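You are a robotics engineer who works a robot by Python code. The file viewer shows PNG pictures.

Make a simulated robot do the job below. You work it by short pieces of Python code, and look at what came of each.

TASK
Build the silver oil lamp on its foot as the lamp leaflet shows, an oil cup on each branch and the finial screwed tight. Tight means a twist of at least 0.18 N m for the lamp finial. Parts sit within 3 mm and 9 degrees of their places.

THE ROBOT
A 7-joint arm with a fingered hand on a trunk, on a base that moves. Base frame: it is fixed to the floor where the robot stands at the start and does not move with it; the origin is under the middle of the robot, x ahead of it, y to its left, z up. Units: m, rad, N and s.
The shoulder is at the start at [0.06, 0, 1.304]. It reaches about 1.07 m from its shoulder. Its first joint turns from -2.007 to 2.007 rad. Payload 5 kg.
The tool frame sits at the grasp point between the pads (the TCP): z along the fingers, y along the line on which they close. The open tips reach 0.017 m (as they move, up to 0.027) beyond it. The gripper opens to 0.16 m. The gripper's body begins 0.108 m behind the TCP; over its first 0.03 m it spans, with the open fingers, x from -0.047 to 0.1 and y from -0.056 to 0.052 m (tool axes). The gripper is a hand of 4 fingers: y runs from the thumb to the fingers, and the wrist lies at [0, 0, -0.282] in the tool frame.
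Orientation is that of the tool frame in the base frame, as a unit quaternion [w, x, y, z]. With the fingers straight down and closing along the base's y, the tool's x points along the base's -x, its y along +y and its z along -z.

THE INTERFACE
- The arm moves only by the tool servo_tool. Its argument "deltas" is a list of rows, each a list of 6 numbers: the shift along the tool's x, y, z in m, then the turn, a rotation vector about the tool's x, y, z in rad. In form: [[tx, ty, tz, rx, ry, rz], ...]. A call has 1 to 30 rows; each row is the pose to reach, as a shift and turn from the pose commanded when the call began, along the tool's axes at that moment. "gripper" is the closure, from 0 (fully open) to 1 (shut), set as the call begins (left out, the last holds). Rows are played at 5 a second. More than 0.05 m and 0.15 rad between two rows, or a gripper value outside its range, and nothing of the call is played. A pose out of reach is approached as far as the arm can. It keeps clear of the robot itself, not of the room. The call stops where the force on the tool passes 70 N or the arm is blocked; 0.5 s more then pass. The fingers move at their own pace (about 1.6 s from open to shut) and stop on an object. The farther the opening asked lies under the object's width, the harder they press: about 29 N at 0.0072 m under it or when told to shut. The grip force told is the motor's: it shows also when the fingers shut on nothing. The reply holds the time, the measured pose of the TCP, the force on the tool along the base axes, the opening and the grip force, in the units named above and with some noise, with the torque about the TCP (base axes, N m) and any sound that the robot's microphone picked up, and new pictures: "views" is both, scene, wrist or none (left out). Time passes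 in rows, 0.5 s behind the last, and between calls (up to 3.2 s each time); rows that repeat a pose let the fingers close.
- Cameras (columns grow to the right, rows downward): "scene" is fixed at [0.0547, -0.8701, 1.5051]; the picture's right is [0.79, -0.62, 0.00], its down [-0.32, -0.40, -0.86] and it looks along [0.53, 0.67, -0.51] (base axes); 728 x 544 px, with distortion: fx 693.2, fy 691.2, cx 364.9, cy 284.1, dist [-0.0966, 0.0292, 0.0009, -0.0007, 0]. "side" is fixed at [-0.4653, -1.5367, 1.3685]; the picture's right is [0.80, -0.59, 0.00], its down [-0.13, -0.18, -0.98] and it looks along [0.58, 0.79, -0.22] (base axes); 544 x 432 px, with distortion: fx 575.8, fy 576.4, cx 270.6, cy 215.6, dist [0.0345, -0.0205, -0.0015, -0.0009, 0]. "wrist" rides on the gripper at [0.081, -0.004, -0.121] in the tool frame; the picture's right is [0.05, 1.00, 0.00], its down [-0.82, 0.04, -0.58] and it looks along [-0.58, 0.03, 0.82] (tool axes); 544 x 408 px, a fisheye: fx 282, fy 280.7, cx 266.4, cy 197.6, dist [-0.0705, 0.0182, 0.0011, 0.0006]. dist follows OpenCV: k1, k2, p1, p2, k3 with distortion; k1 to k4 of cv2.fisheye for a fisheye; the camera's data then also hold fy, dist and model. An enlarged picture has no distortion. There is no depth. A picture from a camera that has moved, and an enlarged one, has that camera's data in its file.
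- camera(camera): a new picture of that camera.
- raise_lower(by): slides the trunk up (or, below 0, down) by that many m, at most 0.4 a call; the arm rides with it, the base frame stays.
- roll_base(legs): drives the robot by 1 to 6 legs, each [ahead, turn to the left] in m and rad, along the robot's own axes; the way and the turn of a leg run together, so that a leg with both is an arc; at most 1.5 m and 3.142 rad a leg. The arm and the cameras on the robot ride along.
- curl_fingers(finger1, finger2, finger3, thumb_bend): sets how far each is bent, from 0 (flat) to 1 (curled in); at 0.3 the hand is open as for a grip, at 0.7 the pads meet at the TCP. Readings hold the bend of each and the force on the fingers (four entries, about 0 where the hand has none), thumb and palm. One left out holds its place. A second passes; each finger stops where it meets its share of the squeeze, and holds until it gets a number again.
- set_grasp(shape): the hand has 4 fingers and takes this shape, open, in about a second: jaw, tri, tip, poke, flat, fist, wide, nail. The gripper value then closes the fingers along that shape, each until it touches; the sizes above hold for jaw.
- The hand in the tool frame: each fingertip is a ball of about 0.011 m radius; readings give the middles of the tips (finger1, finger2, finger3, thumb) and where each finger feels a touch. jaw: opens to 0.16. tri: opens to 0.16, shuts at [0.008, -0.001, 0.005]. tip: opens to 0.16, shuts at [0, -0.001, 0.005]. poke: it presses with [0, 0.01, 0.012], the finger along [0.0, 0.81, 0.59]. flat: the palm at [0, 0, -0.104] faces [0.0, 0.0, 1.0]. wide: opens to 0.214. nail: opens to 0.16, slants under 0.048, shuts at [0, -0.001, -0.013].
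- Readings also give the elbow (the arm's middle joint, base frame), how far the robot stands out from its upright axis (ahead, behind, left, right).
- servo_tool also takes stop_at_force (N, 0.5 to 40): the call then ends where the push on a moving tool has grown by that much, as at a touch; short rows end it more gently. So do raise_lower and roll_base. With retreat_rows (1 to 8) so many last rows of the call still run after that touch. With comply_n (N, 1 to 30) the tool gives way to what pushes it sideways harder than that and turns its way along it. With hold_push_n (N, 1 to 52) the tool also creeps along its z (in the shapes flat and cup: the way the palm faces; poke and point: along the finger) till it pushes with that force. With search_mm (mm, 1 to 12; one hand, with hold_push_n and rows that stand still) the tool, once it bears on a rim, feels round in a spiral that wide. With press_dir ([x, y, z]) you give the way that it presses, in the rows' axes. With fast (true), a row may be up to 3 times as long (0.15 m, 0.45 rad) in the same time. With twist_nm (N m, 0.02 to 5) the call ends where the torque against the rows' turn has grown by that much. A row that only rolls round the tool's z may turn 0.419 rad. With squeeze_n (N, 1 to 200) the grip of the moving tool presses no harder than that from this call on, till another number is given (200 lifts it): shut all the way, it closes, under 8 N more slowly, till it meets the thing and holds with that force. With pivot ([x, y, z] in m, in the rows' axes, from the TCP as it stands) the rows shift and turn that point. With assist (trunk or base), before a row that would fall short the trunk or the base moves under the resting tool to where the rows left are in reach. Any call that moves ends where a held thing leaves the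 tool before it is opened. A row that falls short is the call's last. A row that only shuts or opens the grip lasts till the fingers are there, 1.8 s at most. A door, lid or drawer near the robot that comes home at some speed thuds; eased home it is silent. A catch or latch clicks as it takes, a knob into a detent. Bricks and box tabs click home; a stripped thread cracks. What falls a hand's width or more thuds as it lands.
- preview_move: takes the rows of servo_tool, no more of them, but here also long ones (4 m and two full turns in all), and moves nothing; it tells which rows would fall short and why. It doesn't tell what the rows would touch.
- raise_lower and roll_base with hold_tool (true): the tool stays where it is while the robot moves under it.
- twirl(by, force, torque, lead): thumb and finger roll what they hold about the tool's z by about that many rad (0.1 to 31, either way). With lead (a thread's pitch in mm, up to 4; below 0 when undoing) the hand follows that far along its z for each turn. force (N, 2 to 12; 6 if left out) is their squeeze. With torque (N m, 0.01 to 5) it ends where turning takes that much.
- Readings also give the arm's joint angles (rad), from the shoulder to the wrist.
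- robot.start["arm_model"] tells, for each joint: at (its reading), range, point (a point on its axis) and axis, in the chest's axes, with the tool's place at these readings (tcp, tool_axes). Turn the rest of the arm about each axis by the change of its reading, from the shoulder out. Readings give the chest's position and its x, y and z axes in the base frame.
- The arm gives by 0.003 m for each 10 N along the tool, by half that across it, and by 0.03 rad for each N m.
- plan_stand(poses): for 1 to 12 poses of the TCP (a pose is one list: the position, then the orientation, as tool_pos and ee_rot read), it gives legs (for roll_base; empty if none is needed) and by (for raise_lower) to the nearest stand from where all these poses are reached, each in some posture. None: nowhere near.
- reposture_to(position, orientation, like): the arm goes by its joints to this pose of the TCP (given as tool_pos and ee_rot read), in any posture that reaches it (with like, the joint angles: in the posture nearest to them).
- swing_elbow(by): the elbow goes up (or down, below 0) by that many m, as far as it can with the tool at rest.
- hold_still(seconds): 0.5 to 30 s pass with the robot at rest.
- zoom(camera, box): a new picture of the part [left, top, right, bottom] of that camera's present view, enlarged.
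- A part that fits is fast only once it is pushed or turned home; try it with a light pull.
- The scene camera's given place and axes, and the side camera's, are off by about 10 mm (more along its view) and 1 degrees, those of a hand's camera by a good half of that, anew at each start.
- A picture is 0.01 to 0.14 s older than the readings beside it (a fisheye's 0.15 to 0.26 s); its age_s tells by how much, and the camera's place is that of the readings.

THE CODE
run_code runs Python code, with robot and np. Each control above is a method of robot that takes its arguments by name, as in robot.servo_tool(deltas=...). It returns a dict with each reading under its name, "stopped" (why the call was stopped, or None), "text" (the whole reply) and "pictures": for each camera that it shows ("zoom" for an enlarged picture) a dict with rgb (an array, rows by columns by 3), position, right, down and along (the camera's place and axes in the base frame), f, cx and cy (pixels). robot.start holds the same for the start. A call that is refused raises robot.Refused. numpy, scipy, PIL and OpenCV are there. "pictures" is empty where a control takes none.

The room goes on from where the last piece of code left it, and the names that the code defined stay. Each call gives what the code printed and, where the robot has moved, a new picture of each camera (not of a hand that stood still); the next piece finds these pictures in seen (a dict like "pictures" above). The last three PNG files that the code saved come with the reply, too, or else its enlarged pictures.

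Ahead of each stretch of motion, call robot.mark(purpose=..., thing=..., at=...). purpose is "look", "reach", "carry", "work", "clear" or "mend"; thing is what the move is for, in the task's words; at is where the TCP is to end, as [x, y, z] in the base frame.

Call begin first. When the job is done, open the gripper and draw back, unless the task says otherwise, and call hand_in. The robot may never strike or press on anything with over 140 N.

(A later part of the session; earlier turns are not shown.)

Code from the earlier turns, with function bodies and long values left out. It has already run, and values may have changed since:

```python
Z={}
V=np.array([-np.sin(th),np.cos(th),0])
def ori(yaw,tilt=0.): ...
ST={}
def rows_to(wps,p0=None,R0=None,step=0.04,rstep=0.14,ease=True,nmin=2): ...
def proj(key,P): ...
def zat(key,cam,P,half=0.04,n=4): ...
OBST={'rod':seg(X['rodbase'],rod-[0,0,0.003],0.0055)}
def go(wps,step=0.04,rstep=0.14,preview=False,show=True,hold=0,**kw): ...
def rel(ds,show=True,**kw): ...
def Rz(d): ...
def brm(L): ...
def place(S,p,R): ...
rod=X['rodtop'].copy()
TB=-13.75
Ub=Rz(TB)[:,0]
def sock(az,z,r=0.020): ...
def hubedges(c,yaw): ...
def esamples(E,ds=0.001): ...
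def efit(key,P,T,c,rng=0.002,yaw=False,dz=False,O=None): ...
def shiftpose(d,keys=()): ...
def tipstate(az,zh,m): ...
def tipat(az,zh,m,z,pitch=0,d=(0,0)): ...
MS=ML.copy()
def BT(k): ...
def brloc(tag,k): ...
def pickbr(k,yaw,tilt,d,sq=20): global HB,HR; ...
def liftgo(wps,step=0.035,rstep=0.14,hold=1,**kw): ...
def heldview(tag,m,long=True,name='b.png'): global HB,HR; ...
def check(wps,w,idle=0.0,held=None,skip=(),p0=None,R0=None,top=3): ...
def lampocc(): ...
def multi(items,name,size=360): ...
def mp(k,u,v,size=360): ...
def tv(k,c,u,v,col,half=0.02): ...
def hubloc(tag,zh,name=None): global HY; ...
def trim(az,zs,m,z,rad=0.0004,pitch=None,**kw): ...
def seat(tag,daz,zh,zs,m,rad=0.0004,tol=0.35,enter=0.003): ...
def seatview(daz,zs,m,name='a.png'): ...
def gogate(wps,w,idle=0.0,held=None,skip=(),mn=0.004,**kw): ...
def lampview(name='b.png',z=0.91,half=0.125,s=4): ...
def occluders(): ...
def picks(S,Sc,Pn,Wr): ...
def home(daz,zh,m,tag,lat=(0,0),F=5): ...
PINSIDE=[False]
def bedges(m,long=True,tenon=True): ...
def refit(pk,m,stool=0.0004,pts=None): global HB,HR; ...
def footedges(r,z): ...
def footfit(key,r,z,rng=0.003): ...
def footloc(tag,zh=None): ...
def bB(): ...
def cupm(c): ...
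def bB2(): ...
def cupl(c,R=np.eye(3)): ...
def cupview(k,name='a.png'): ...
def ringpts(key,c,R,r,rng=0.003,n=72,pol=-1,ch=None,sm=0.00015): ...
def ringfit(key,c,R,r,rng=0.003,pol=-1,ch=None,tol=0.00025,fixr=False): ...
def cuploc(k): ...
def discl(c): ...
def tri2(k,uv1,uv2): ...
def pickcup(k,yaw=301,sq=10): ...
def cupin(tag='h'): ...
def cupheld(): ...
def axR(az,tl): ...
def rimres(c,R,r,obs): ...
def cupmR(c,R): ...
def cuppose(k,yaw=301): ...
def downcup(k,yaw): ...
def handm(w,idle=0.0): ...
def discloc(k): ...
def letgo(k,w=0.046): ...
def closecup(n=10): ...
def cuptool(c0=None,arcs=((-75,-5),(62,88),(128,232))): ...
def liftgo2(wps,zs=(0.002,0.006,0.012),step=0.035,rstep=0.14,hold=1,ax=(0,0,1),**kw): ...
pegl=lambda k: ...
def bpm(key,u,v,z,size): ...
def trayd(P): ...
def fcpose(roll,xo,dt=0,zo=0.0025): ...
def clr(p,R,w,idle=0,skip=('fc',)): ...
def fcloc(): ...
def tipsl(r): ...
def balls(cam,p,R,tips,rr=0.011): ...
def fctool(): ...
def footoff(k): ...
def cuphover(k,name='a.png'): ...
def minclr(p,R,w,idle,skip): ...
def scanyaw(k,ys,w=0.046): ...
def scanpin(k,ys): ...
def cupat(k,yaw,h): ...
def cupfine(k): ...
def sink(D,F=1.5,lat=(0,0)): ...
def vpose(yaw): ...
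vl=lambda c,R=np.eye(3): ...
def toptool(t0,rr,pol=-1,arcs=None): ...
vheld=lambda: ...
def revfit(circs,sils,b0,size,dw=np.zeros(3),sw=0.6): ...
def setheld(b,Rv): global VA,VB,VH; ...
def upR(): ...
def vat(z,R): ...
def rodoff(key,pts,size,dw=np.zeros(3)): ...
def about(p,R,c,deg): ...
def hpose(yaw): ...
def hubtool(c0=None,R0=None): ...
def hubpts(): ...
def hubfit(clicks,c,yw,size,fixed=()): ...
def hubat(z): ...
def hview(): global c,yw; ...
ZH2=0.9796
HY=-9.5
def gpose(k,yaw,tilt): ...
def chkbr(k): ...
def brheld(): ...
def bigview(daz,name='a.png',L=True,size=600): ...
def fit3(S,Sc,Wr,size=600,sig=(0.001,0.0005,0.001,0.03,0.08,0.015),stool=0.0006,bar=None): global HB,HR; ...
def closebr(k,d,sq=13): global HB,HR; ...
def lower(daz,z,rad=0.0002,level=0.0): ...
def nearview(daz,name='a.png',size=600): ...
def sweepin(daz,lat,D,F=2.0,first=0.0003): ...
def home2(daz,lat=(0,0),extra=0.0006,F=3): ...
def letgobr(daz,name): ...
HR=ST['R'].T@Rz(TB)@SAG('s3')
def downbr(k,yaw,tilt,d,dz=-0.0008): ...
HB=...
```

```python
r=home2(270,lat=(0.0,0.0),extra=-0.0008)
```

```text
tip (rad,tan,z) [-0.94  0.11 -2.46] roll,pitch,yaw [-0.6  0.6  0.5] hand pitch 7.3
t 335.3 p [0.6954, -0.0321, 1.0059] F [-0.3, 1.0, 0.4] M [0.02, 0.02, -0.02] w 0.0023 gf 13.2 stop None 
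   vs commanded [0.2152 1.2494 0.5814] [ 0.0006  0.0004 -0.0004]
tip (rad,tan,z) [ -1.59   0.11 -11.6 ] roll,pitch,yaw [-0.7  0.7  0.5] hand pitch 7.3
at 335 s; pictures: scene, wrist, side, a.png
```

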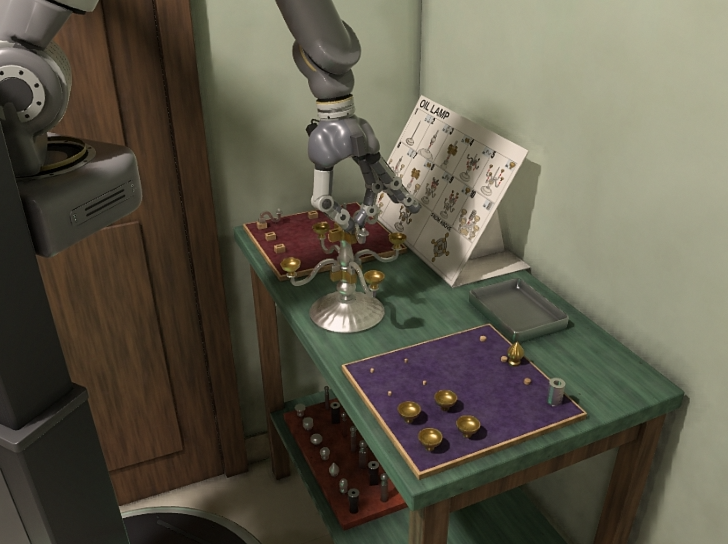

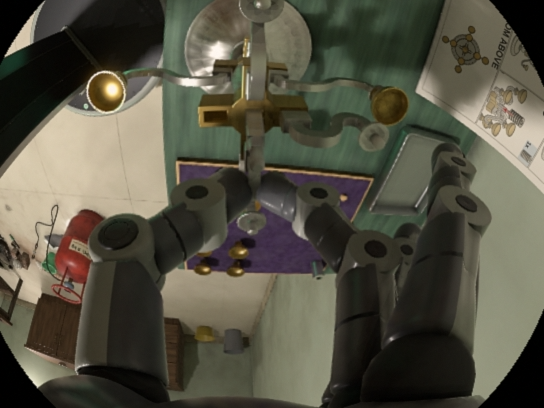

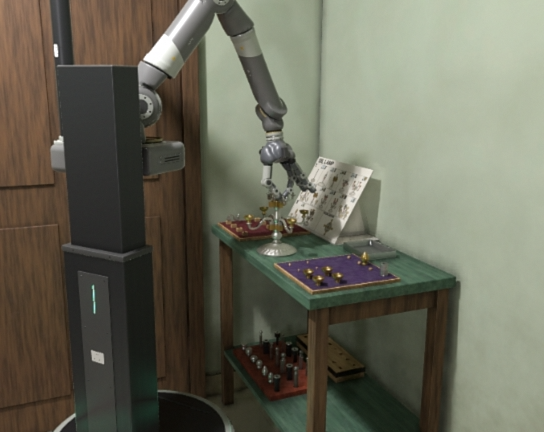

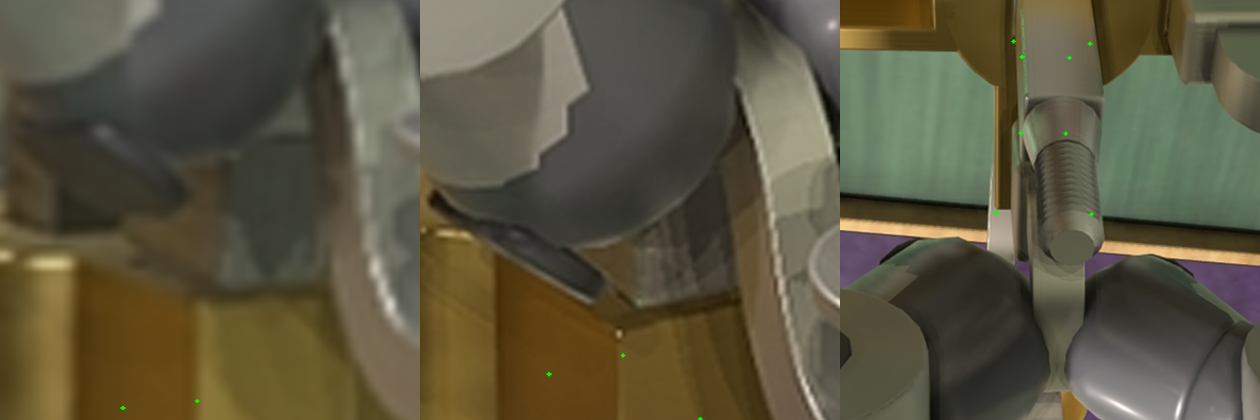

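```python
r=letgobr(270,'SD')
PINSIDE[0]=True
G,Rg=gpose('s4',180+TB,6); p0=ST['p'].copy(); R0=ST['R'].copy()
wps=[(p0+[0,-0.002,0.03],R0),(p0+[0,0.01,0.068],ori(255,5)),(np.array([0.715,0.13,1.065]),ori(220,5)),(np.array([0.75,0.32,0.98]),ori(180,6)),(G+[0,0,0.06],Rg),(G+[0,0,0.026],Rg)]
robot.mark(purpose='reach',thing='short branch',at=[float(a) for a in G])
r=gogate(wps,0.026,0,hold=1)
d,dy=brloc('s4','s4')
```

```text
t 336.8 p [0.6955, -0.0321, 1.0061] F [0.05, 0.05, 0.27] M [0.01, -0.02, 0.02] w 0.0263 gf 0.1 stop None 
   vs commanded [0.1606 0.6094 0.5047] [-0.0001 -0.0003  0.0002]
  check: SD 7mm @0.00 [ 0.    -0.024  0.004]; SA 18mm @0.00 [0.    0.024 0.005]; s4 18mm @0.99 [ 0.    -0.024  0.004]
t 340.8 p [0.763, 0.3903, 0.881] F [-0.3, 0.2, -0.2] M [-0.01, 0.0, 0.0] w 0.0264 gf 0.1 stop None 
   vs commanded [0.3677 1.2963 0.5301] [ 0.0026 -0.0015  0.003 ]
   q [-0.054, 1.105, 0.072, 1.354, -0.293, 0.932, 2.124]
  branch seen at [-2.34  1.34  0.  ] dyaw -0.5 q 2.4 n 212
at 341 s; pictures: scene, wrist, side, b.png, a.png
```

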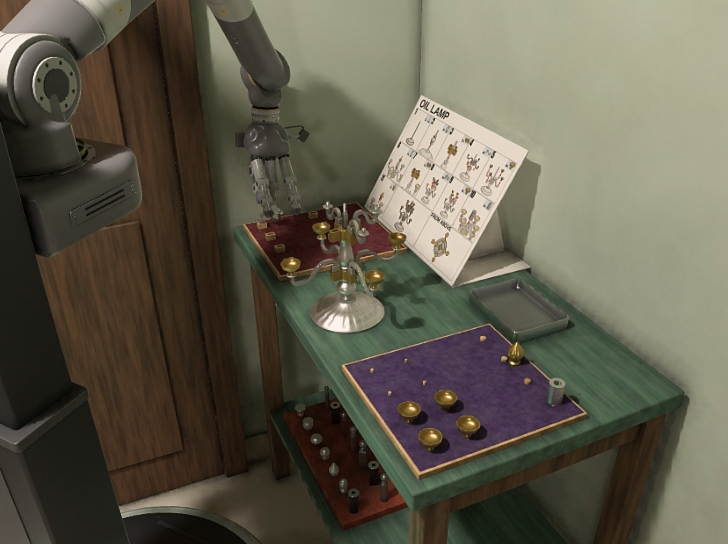

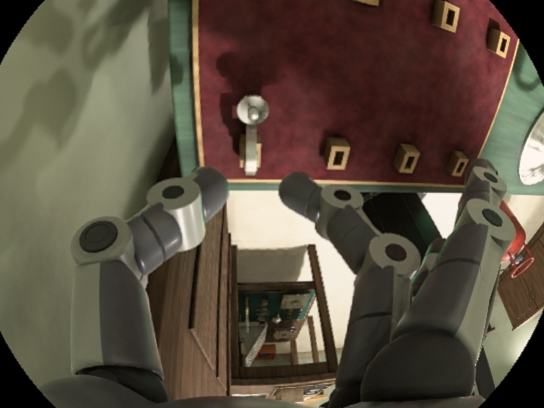

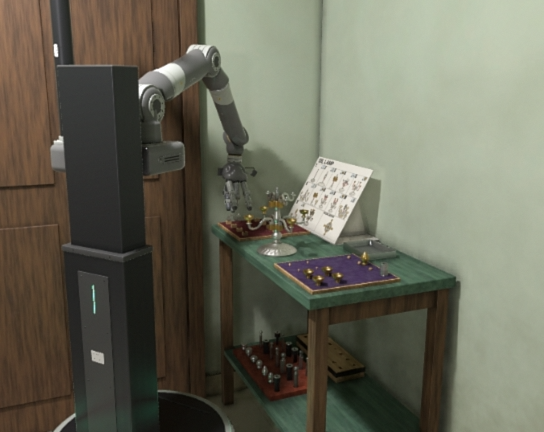

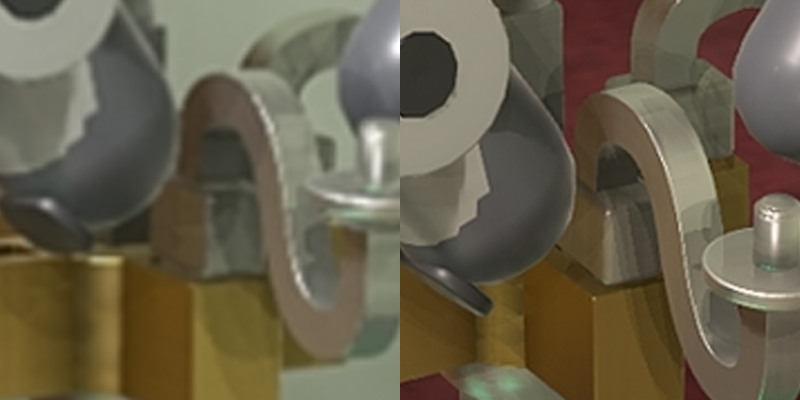

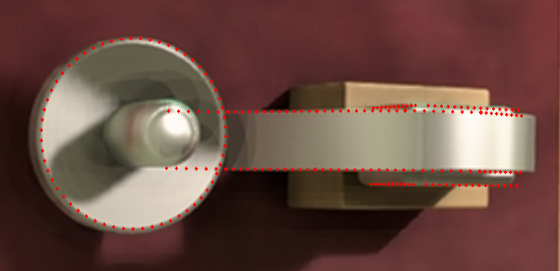

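```python
d=downbr('s4',180+TB,6,d,dz=-0.0005)
```

```text
t 342.3 p [0.7613, 0.39, 0.8519] F [0.2, -0.1, -0.7] M [0.01, -0.01, 0.03] w 0.0217 gf 0.1 stop None 
   vs commanded [-1.2053  1.2277 -2.1402] [-0.0044  0.0042 -0.0065]
   q [-0.051, 1.166, 0.08, 1.321, -0.305, 0.911, 2.15]
  branch seen at [-0.1   2.15  0.  ] dyaw -0.5 q 2.7 n 212
  pinch point in tool [ 0.7  -2.6   2.81]
at 342 s; pictures: scene, wrist, side, a.png, b.png
```

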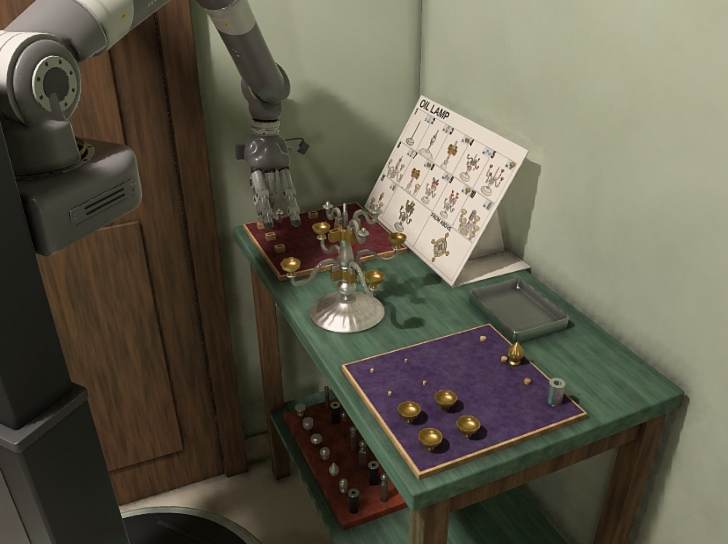

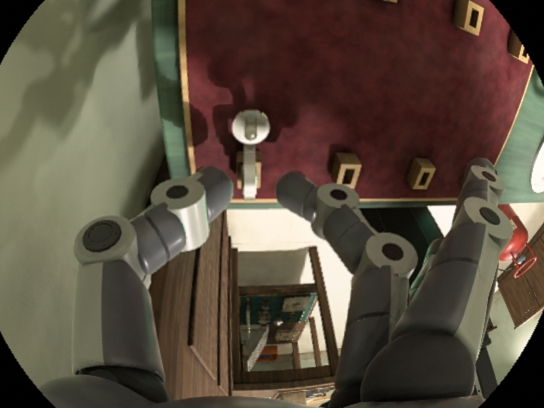

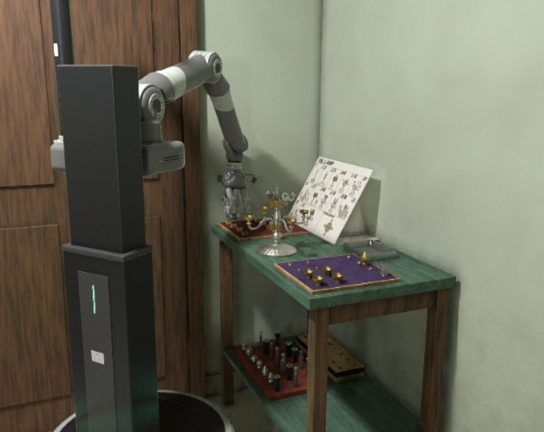

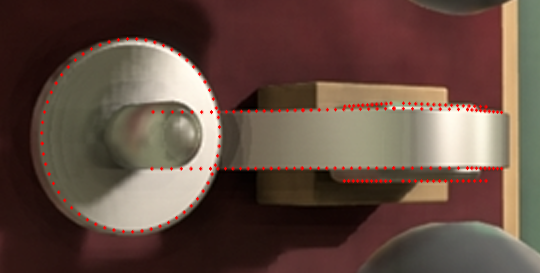

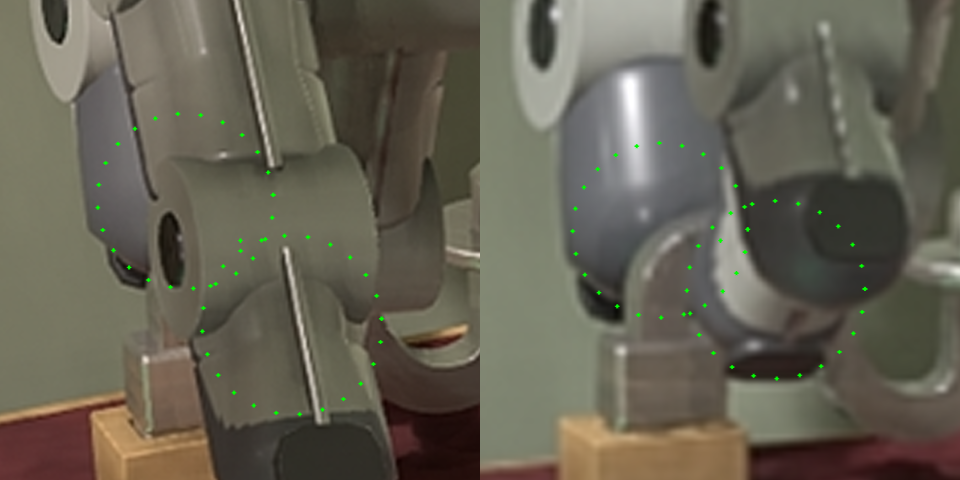

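```python
dd=ST['R']@np.array([0,-0.001,0])+[0,0,0.0026]
r=rel([dd*0.6,dd])
d=chkbr('s4'); pc=BT('s4')+0.0105*Ub+[0,0,0.0228]; tz=((pc+d-ST['p'])@ST['R'])[2]
if 0.004<tz<0.0068:
    ok=closebr('s4',d); print(ok); heldview('s4',MS,False,name='a.png')
```

```text
t 343.1 p [0.7624, 0.3903, 0.8551] F [0.1, 0.6, 0.2] M [-0.01, -0.04, 0.02] w 0.0217 gf 0.0 stop None 
   vs commanded [-0.4184 -0.6008  0.5031] [ 0.0007 -0.0003  0.0003]
  branch seen at [-1.75  2.88  0.  ] dyaw -0.4 q 2.8 n 212
  pinch point in tool [-0.51 -2.85  5.74]
t 344.4 p [0.7623, 0.3903, 0.8546] F [-0.07, 0.03, 0.23] M [-0.01, -0.01, -0.01] w 0.0013 gf 12.9 stop None 
   vs commanded [-0.329  -0.3162 -0.2332] [-0.0001  0.0002  0.0001]
[0.     0.0101 0.0059] [ 0.0001 -0.0139  0.0037] [0.1, 8.7, 0.1, 0.0, 8.8, 0.0] [None, [-0.0005, 0.0015, 0.0052], None, [0.0003, -0.004, 0.0045]] HB [-8.4973 -4.3425 29.4865]
True
  in hand: shift [ 0.3   0.68 -0.27] turn [ 1.5 -2.4  0.6] score 2.84 tip in tool [-8.49 -5.55 41.38]
at 344 s; pictures: scene, wrist, side, b.png, a.png
```

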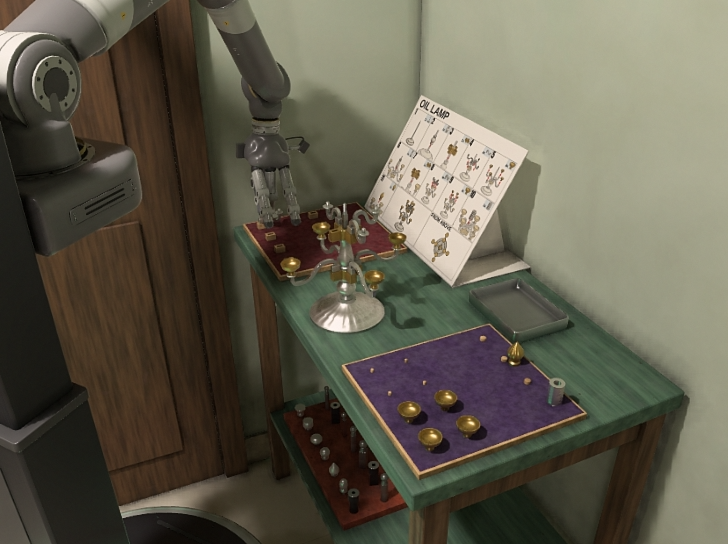

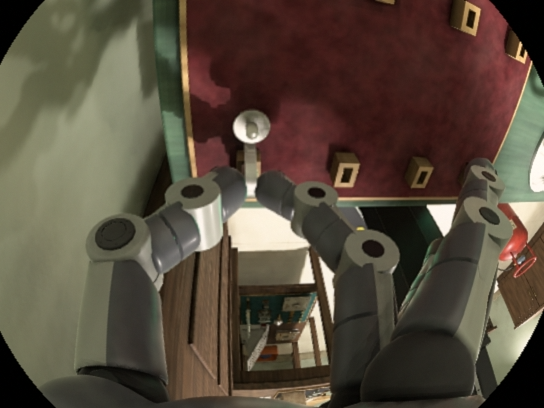

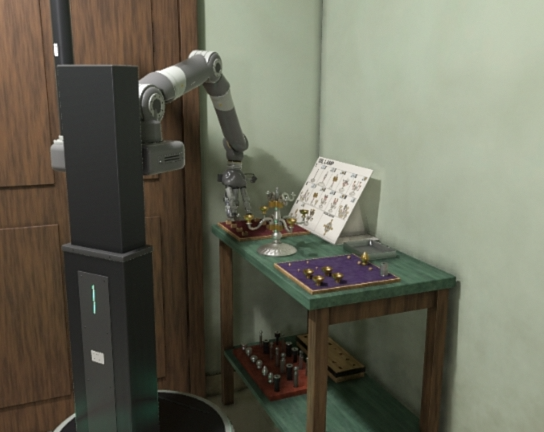

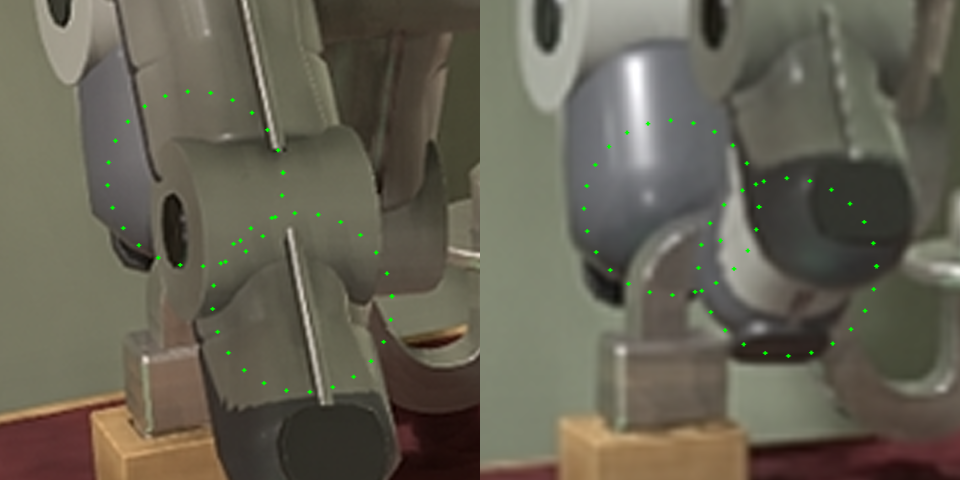

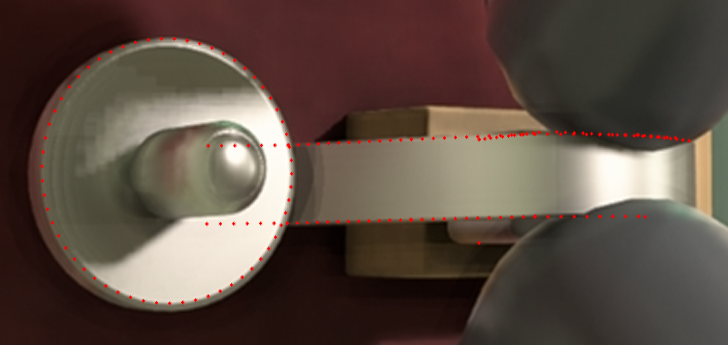

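```python
OBST.pop('s4',None); p0=ST['p'].copy(); R0=ST['R'].copy()
H,Rh=tipat(HY+180,ZH2,MS,0.0055,d=(0.0005,0))
wps=[(p0-V*0.01+[0,0,0.06],ori(172,6)),(np.array([0.72,0.29,1.0]),ori(220,6)),(np.array([0.67,0.17,1.06]),ori(285,6)),(np.array([0.645,0.06,1.07]),ori(335,6)),(H+[-0.008,0.008,0.028],Rh),(H+[-0.001,0,0.008],Rh),(H,Rh)]
cl=check(wps,0.003,0.3,brheld(),skip=('top','hub2'),top=4)
if cl>0.003:
    robot.mark(purpose='carry',thing='short branch',at=[float(a) for a in H-[0,0,0.018]])
    Rc=ST['R']; n=len(rows_to(wps,step=0.04,rstep=0.145)); print(n)
    if n+4<=30: r=liftgo2(wps,zs=(0.004,0.011,0.02),step=0.04,rstep=0.145)
    else:
        r=liftgo2(wps[:2],zs=(0.003,0.008,0.014,0.02),hold=0); r=go(wps[2:],hold=1,step=0.035)
    print(r['fingertips'],r['finger forces'])
    hubloc('s4',ZH2); tipstate(HY+180,ZH2,MS); bigview(180)
```

```text
check: rod 6mm @0.99 [-0.012 -0.004  0.024]; SD 16mm @0.99 [-0.009 -0.005  0.037]; SB 16mm @0.99 [-0.009 -0.005  0.037]; SA 27mm @0.99 [-0.009 -0.005  0.037]
27
t 347.6 p [0.7181, 0.2892, 1.0005] F [-0.8, 0.3, -1.2] M [-0.03, 0.02, 0.01] w 0.0022 gf 12.9 stop None 
   vs commanded [-1.6908 -1.0132  0.7921] [-0.0044 -0.0059  0.0037]
   q [0.197, 0.723, 0.272, 1.791, -0.541, 0.897, 1.323]
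t 352.0 p [0.6698, 0.0065, 1.0247] F [0.4, 0.6, -1.1] M [0.02, -0.03, -0.01] w 0.0022 gf 13.2 stop None 
   vs commanded [ 0.7697  0.7905 -1.7282] [ 0.0058  0.0007 -0.0048]
   q [1.312, 0.562, 0.744, 2.229, -0.731, 0.583, -1.272]
[[0.0307, 0.0954, 0.0036], [0.0, 0.0101, 0.0059], [-0.0303, 0.0946, 0.0042], [0.0001, -0.0139, 0.0037]] [0.0, 12.3, 0.0, 0.0, 12.2, 0.1]
  hub seen at [ 4.14  1.83 -1.18] dyaw 1.2 q 1.6 n 63
tip (rad,tan,z) [3.96 1.13 5.44] roll,pitch,yaw [-0.3 -0.1 -1.5] hand pitch -3.1
at 352 s; pictures: scene, wrist, side, a.png
```

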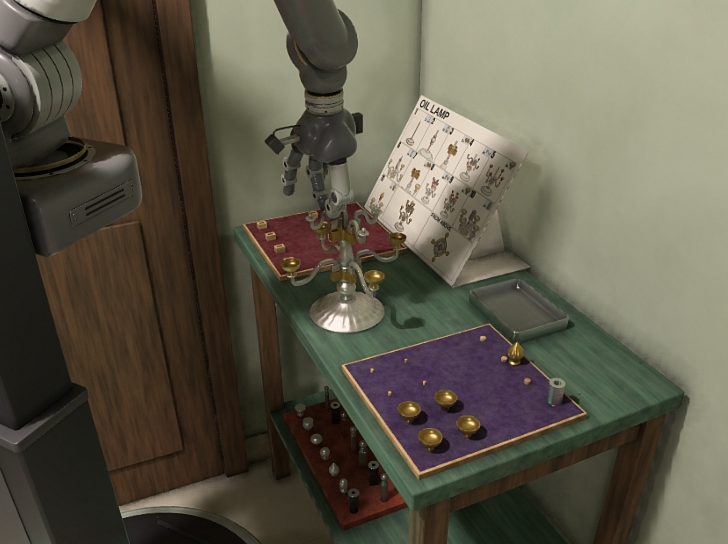

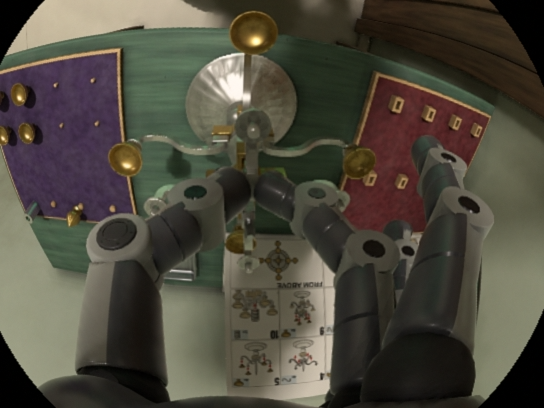

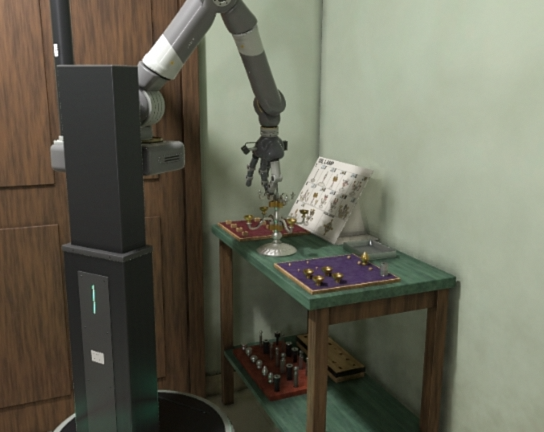

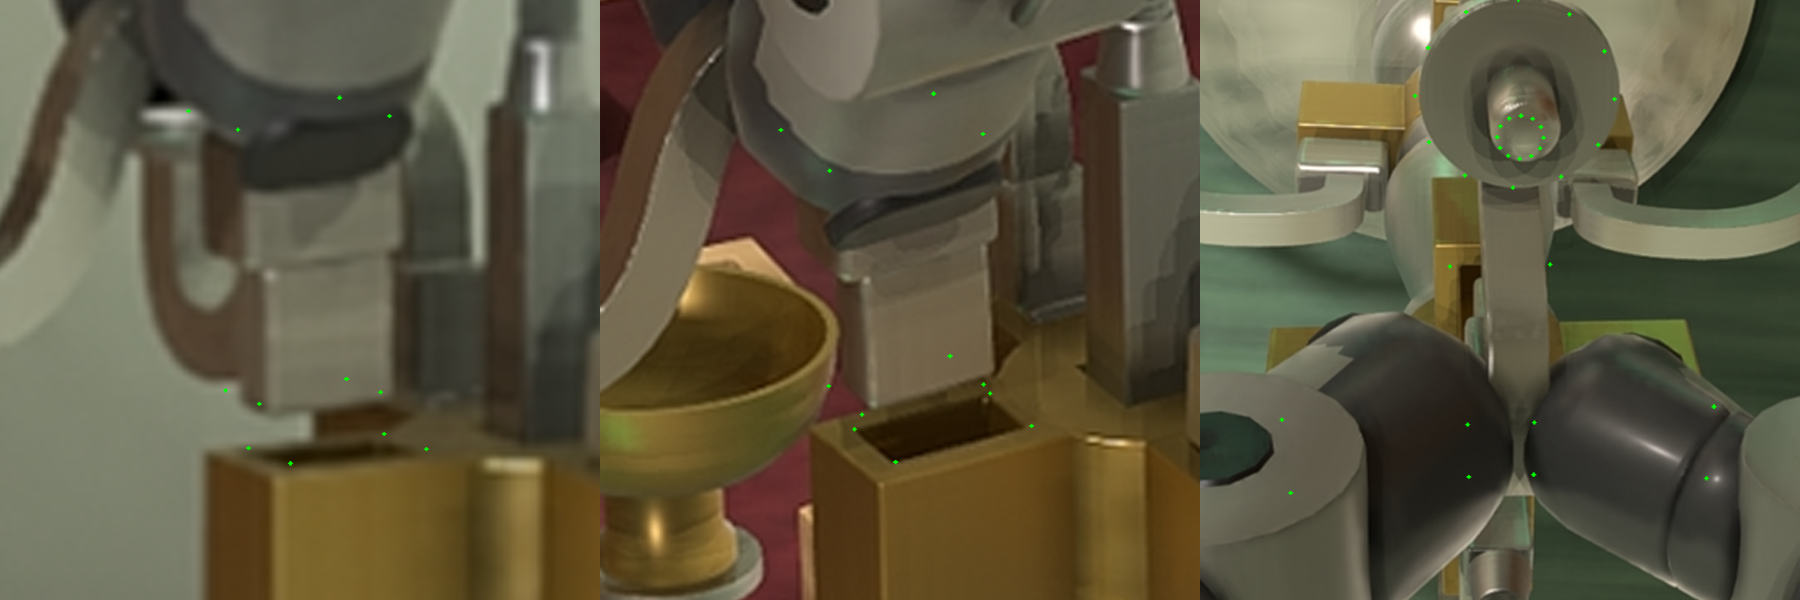

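```python
shiftpose(-np.array([0.00414,0.00183,-0.00118])); HY-=1.2; print(HY)
shiftpose(np.array([0.001,0.0006,0]))
def hubloc2(tag,rng=0.0012):
    global HY
    hc=np.r_[rod[:2],ZH2]; k='wh'+tag; zat(k,'wrist',hc,0.04,n=2); b=ST['p']+ST['R']@HB
    O=np.vstack([occluders(),place(brm(0.0432),b,ST['R']@HR)])
    d,dy,qq=efit(k,*esamples(hubedges(hc,HY)),hc,rng=rng,yaw=True,dz=False,O=O)
    print('  hub seen at',(d*1000).round(2),'dyaw %.1f'%dy,'q %.1f n %d'%qq); return d,dy
print(hubloc2('x')); tipstate(HY+180,ZH2,MS); bigview(180)
```

```text
-8.749530882880332
  hub seen at [-0.91 -0.32  0.  ] dyaw 0.4 q 1.5 n 28
(array([-0.0009, -0.0003,  0.    ]), np.float64(0.3969972179591891))
tip (rad,tan,z) [ 1.02 -0.07  4.26] roll,pitch,yaw [-0.3 -0.1 -0.3] hand pitch -2.9
at 352 s; pictures: a.png
```

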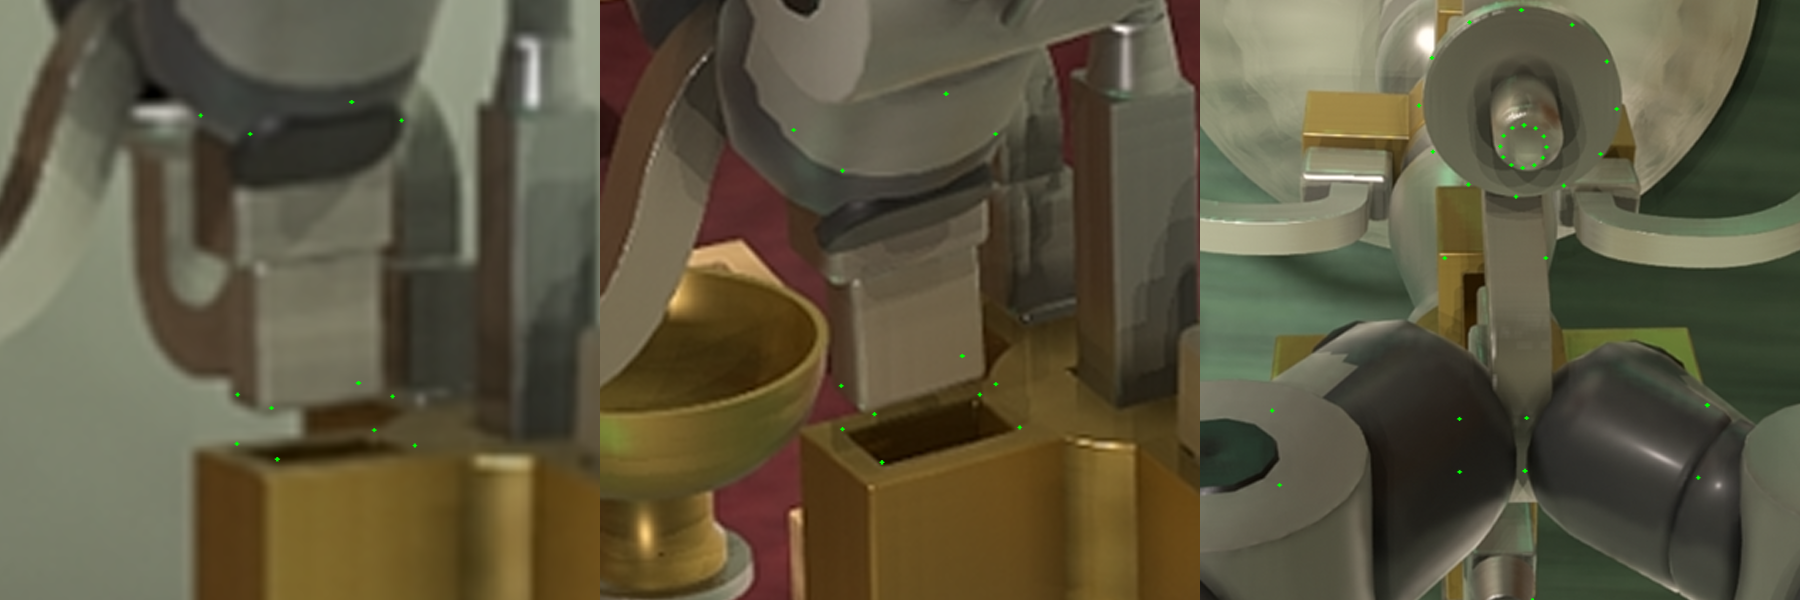

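```python
dsh=Rz(HY+180)@np.array([0.0005,0.0007,0]); shiftpose(dsh,('mwr2',))
fit3({'t0fl':(260,408),'t0fr':(228,396),'t0bl':(381,398),'k0bl':(392,246)},
     {'t0fl':(863,411),'t0fr':(831,384),'t0bl':(984,375),'k0bl':(988,238)},
     {'disc':(1523,103),'pin':(1526,146)},bar=[(0.011,0,0.0262)],stool=0.0003,sig=(0.0015,0.0006,0.0015,0.03,0.08,0.015))
t=tipstate(HY+180,ZH2,MS)
r=lower(180,0.0015,rad=0.0001,level=0.5); print(hubloc2('y',0.002)); tipstate(HY+180,ZH2,MS); nearview(180)
```

```text
in-hand shift [0.34 0.04 0.11] turn [-0.6  0.8  0.5] tool [-0.    0.06 -0.02] res [0.7 1.2 0.7 1.6 1.  1.4 2.7 5.3 1.  0.8 0.3]
tip (rad,tan,z) [ 1.41 -1.17  3.97] roll,pitch,yaw [-0.9 -0.9 -0.7] hand pitch -2.9
t 352.7 p [0.6705, 0.0031, 1.0216] F [-0.5, -0.3, -1.2] M [-0.02, -0.01, 0.01] w 0.0022 gf 13.2 stop None 
   vs commanded [ 0.6737 -1.6321 -0.3422] [-0.002   0.0033  0.0014]
   q [1.295, 0.562, 0.728, 2.229, -0.747, 0.576, -1.26]
  hub seen at [-0.36 -0.27  0.  ] dyaw 0.4 q 1.5 n 35
(array([-0.0004, -0.0003,  0.    ]), np.float64(0.4000310449440282))
tip (rad,tan,z) [-0.42  1.15  1.23] roll,pitch,yaw [-0.3 -0.6 -0.3] hand pitch -3.2
at 353 s; pictures: scene, wrist, side, a.png
```

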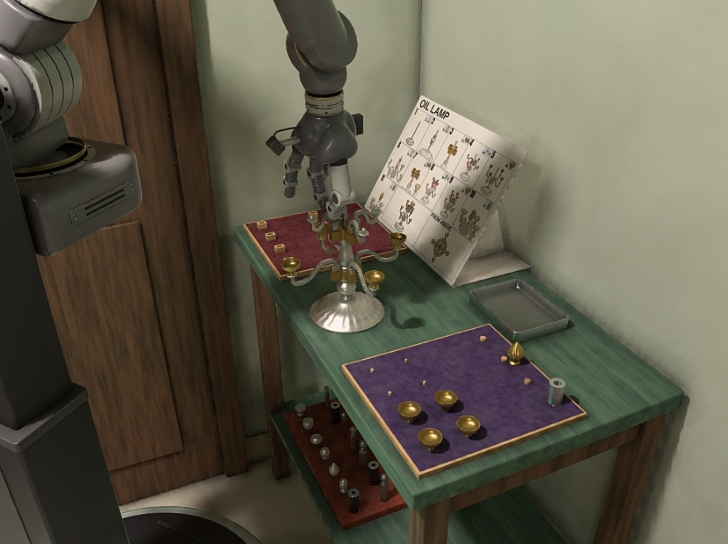

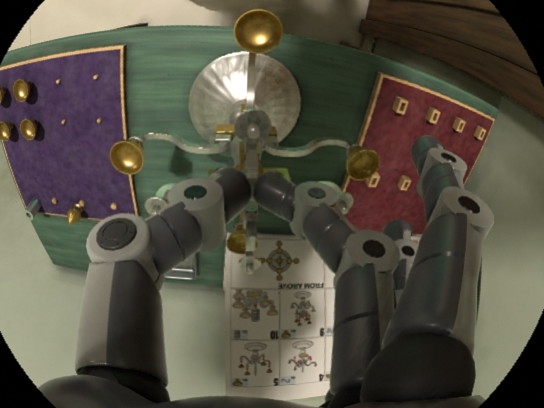

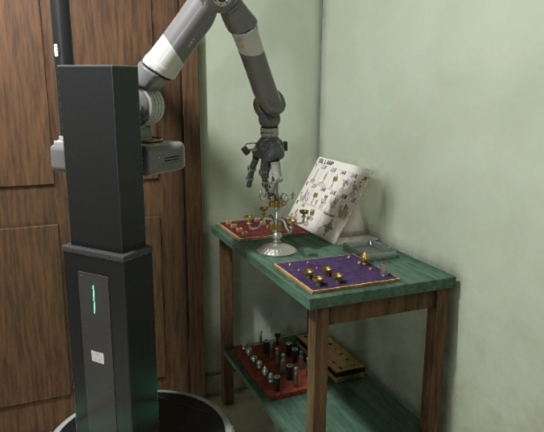

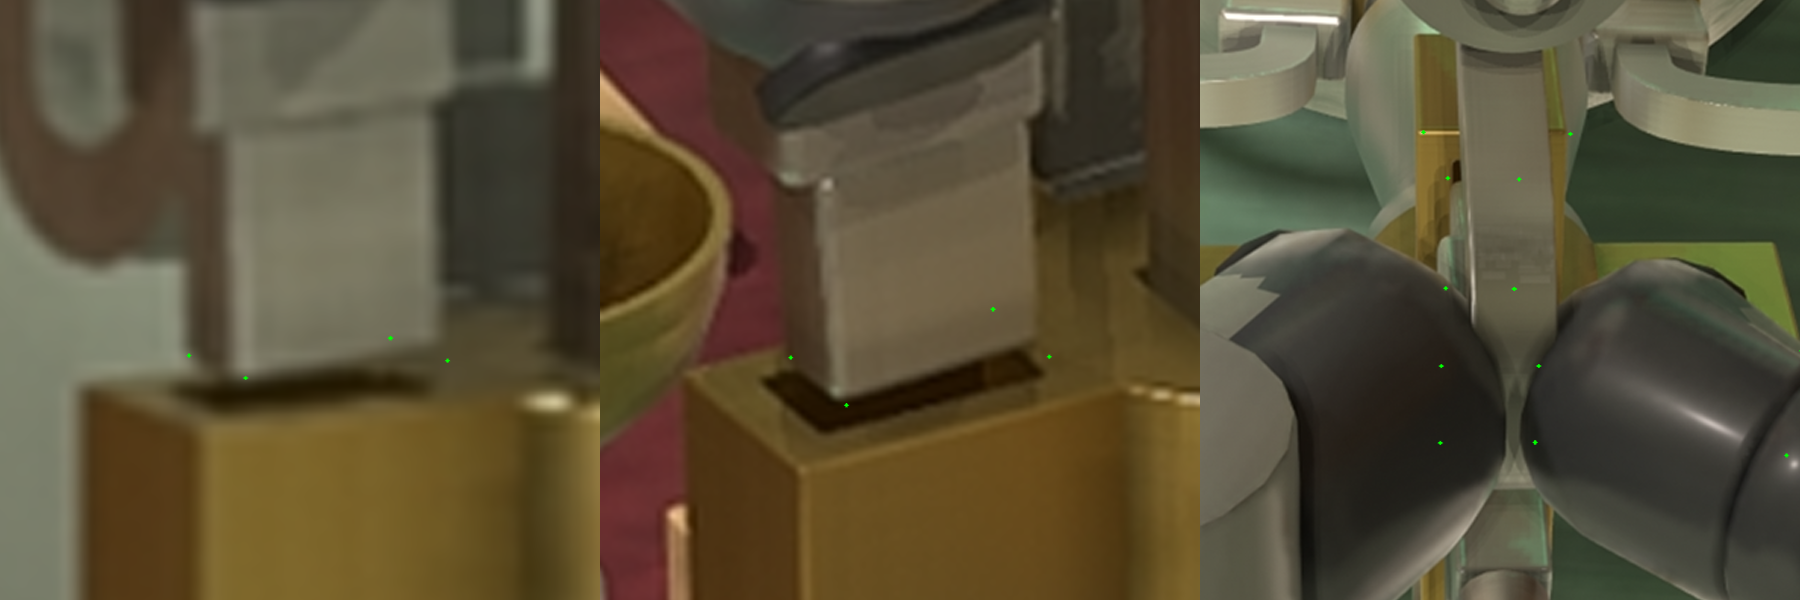

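```python
r=sweepin(180,(0.35,-0.5),0.005); t=tipstate(HY+180,ZH2,MS); nearview(180,size=420)
```

```text
t 354.2 p [0.6701, 0.0049, 1.0166] F [-0.5, 0.7, 0.2] M [0.01, -0.01, 0.0] w 0.0022 gf 12.8 stop None 
   vs commanded [ 0.1892  0.023  -0.5099] [-0.0003  0.      0.0015]
tip (rad,tan,z) [-0.13  0.57 -4.02] roll,pitch,yaw [-0.3 -0.6 -0.2] hand pitch -3.2
at 354 s; pictures: scene, wrist, side, a.png
```

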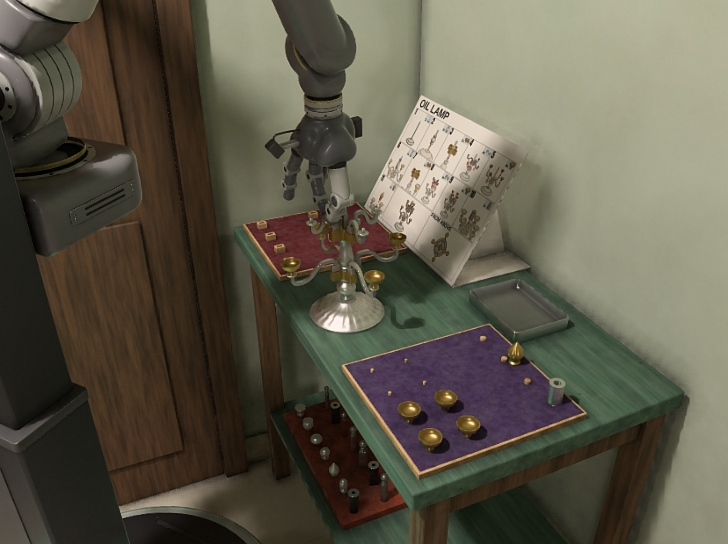

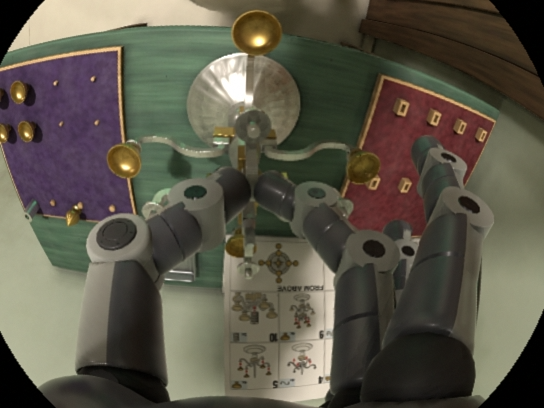

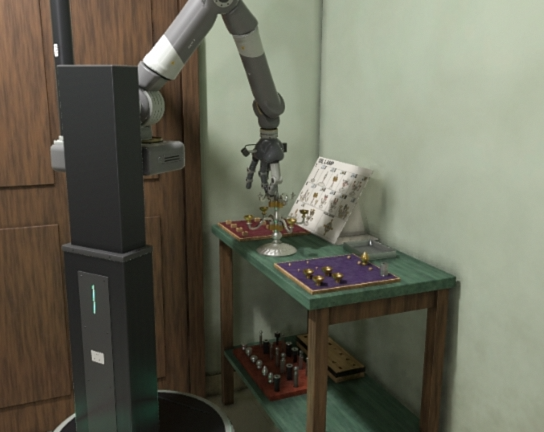

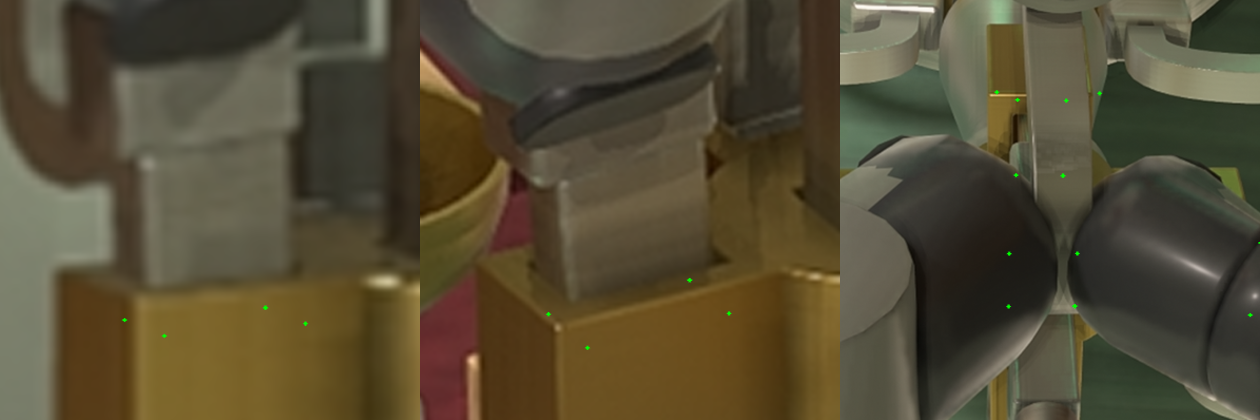

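```python
r=home2(180,lat=(-0.4,0.2),extra=0.0005)
```

```text
tip (rad,tan,z) [-0.13  0.57 -4.02] roll,pitch,yaw [-0.3 -0.6 -0.2] hand pitch -3.2
t 355.8 p [0.67, 0.0053, 1.0075] F [1.8, -0.4, 0.2] M [-0.03, 0.02, -0.04] w 0.0022 gf 12.8 stop None 
   vs commanded [-0.1913  1.1248 -0.1312] [-0.0003  0.0007 -0.0017]
tip (rad,tan,z) [ -0.32   0.26 -13.27] roll,pitch,yaw [-0.3 -0.7 -0.3] hand pitch -3.2
at 356 s; pictures: scene, wrist, side, a.png
```

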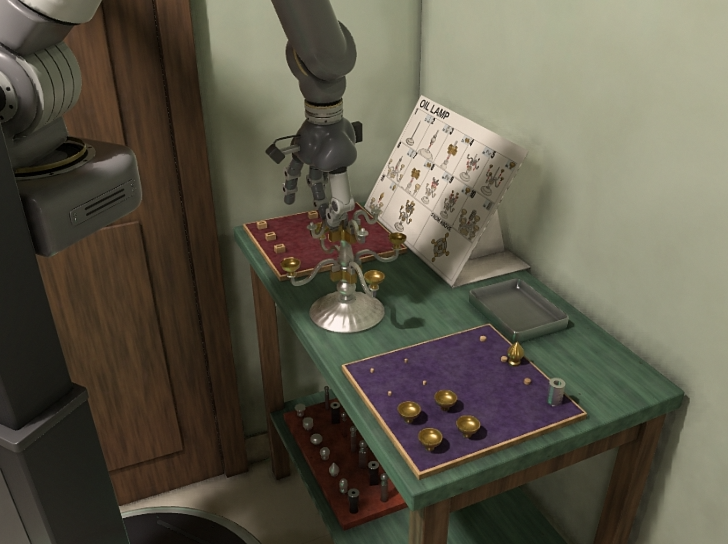

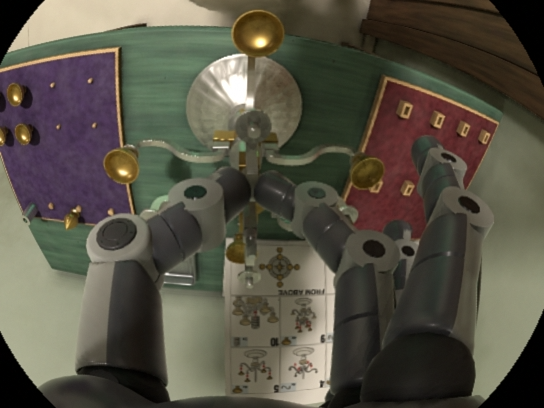

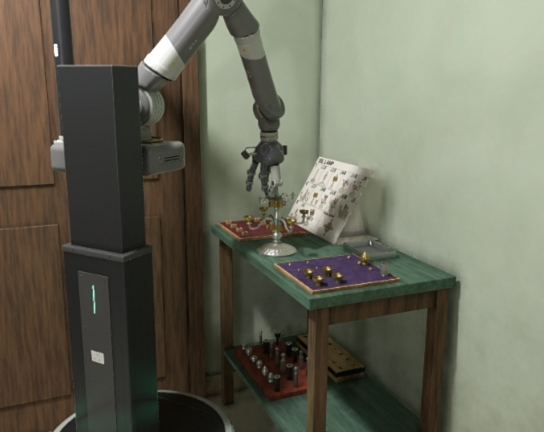

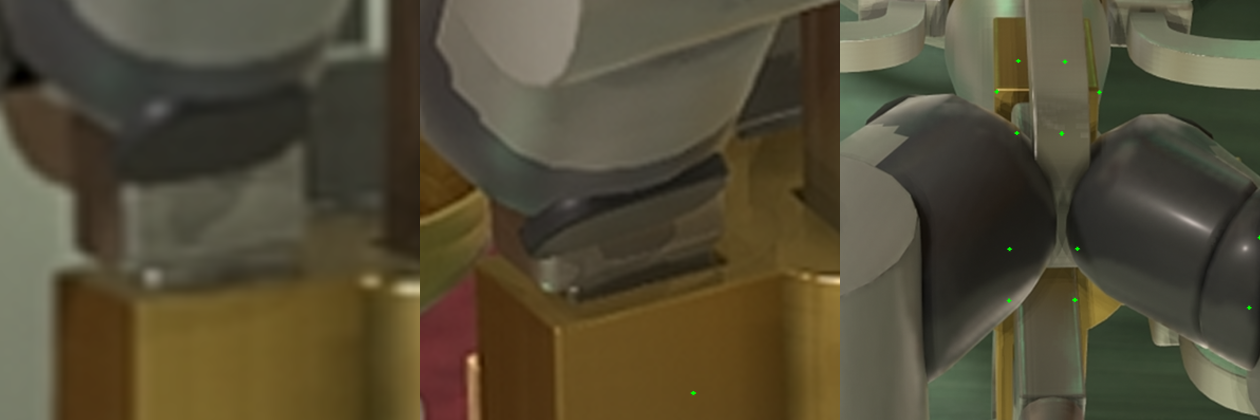

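```python
cc=Rz(HY+180)@np.array([-0.0008,0,0])
r=rel([cc*0.7+[0,0,-0.0007],cc+[0,0,-0.0014],cc+[0,0,-0.002]],stop_at_force=3); nearview(180,size=420)
```

```text
t 357.1 p [0.6722, 0.0037, 1.006] F [-0.3, -0.2, 0.5] M [0.01, 0.0, 0.03] w 0.0022 gf 13.0 stop stopped in row 3: the force on the tool changed by as much as was asked; the commanded pose now lies on the row's line, as far along as the tool got
at 357 s; pictures: scene, wrist, side, a.png
```

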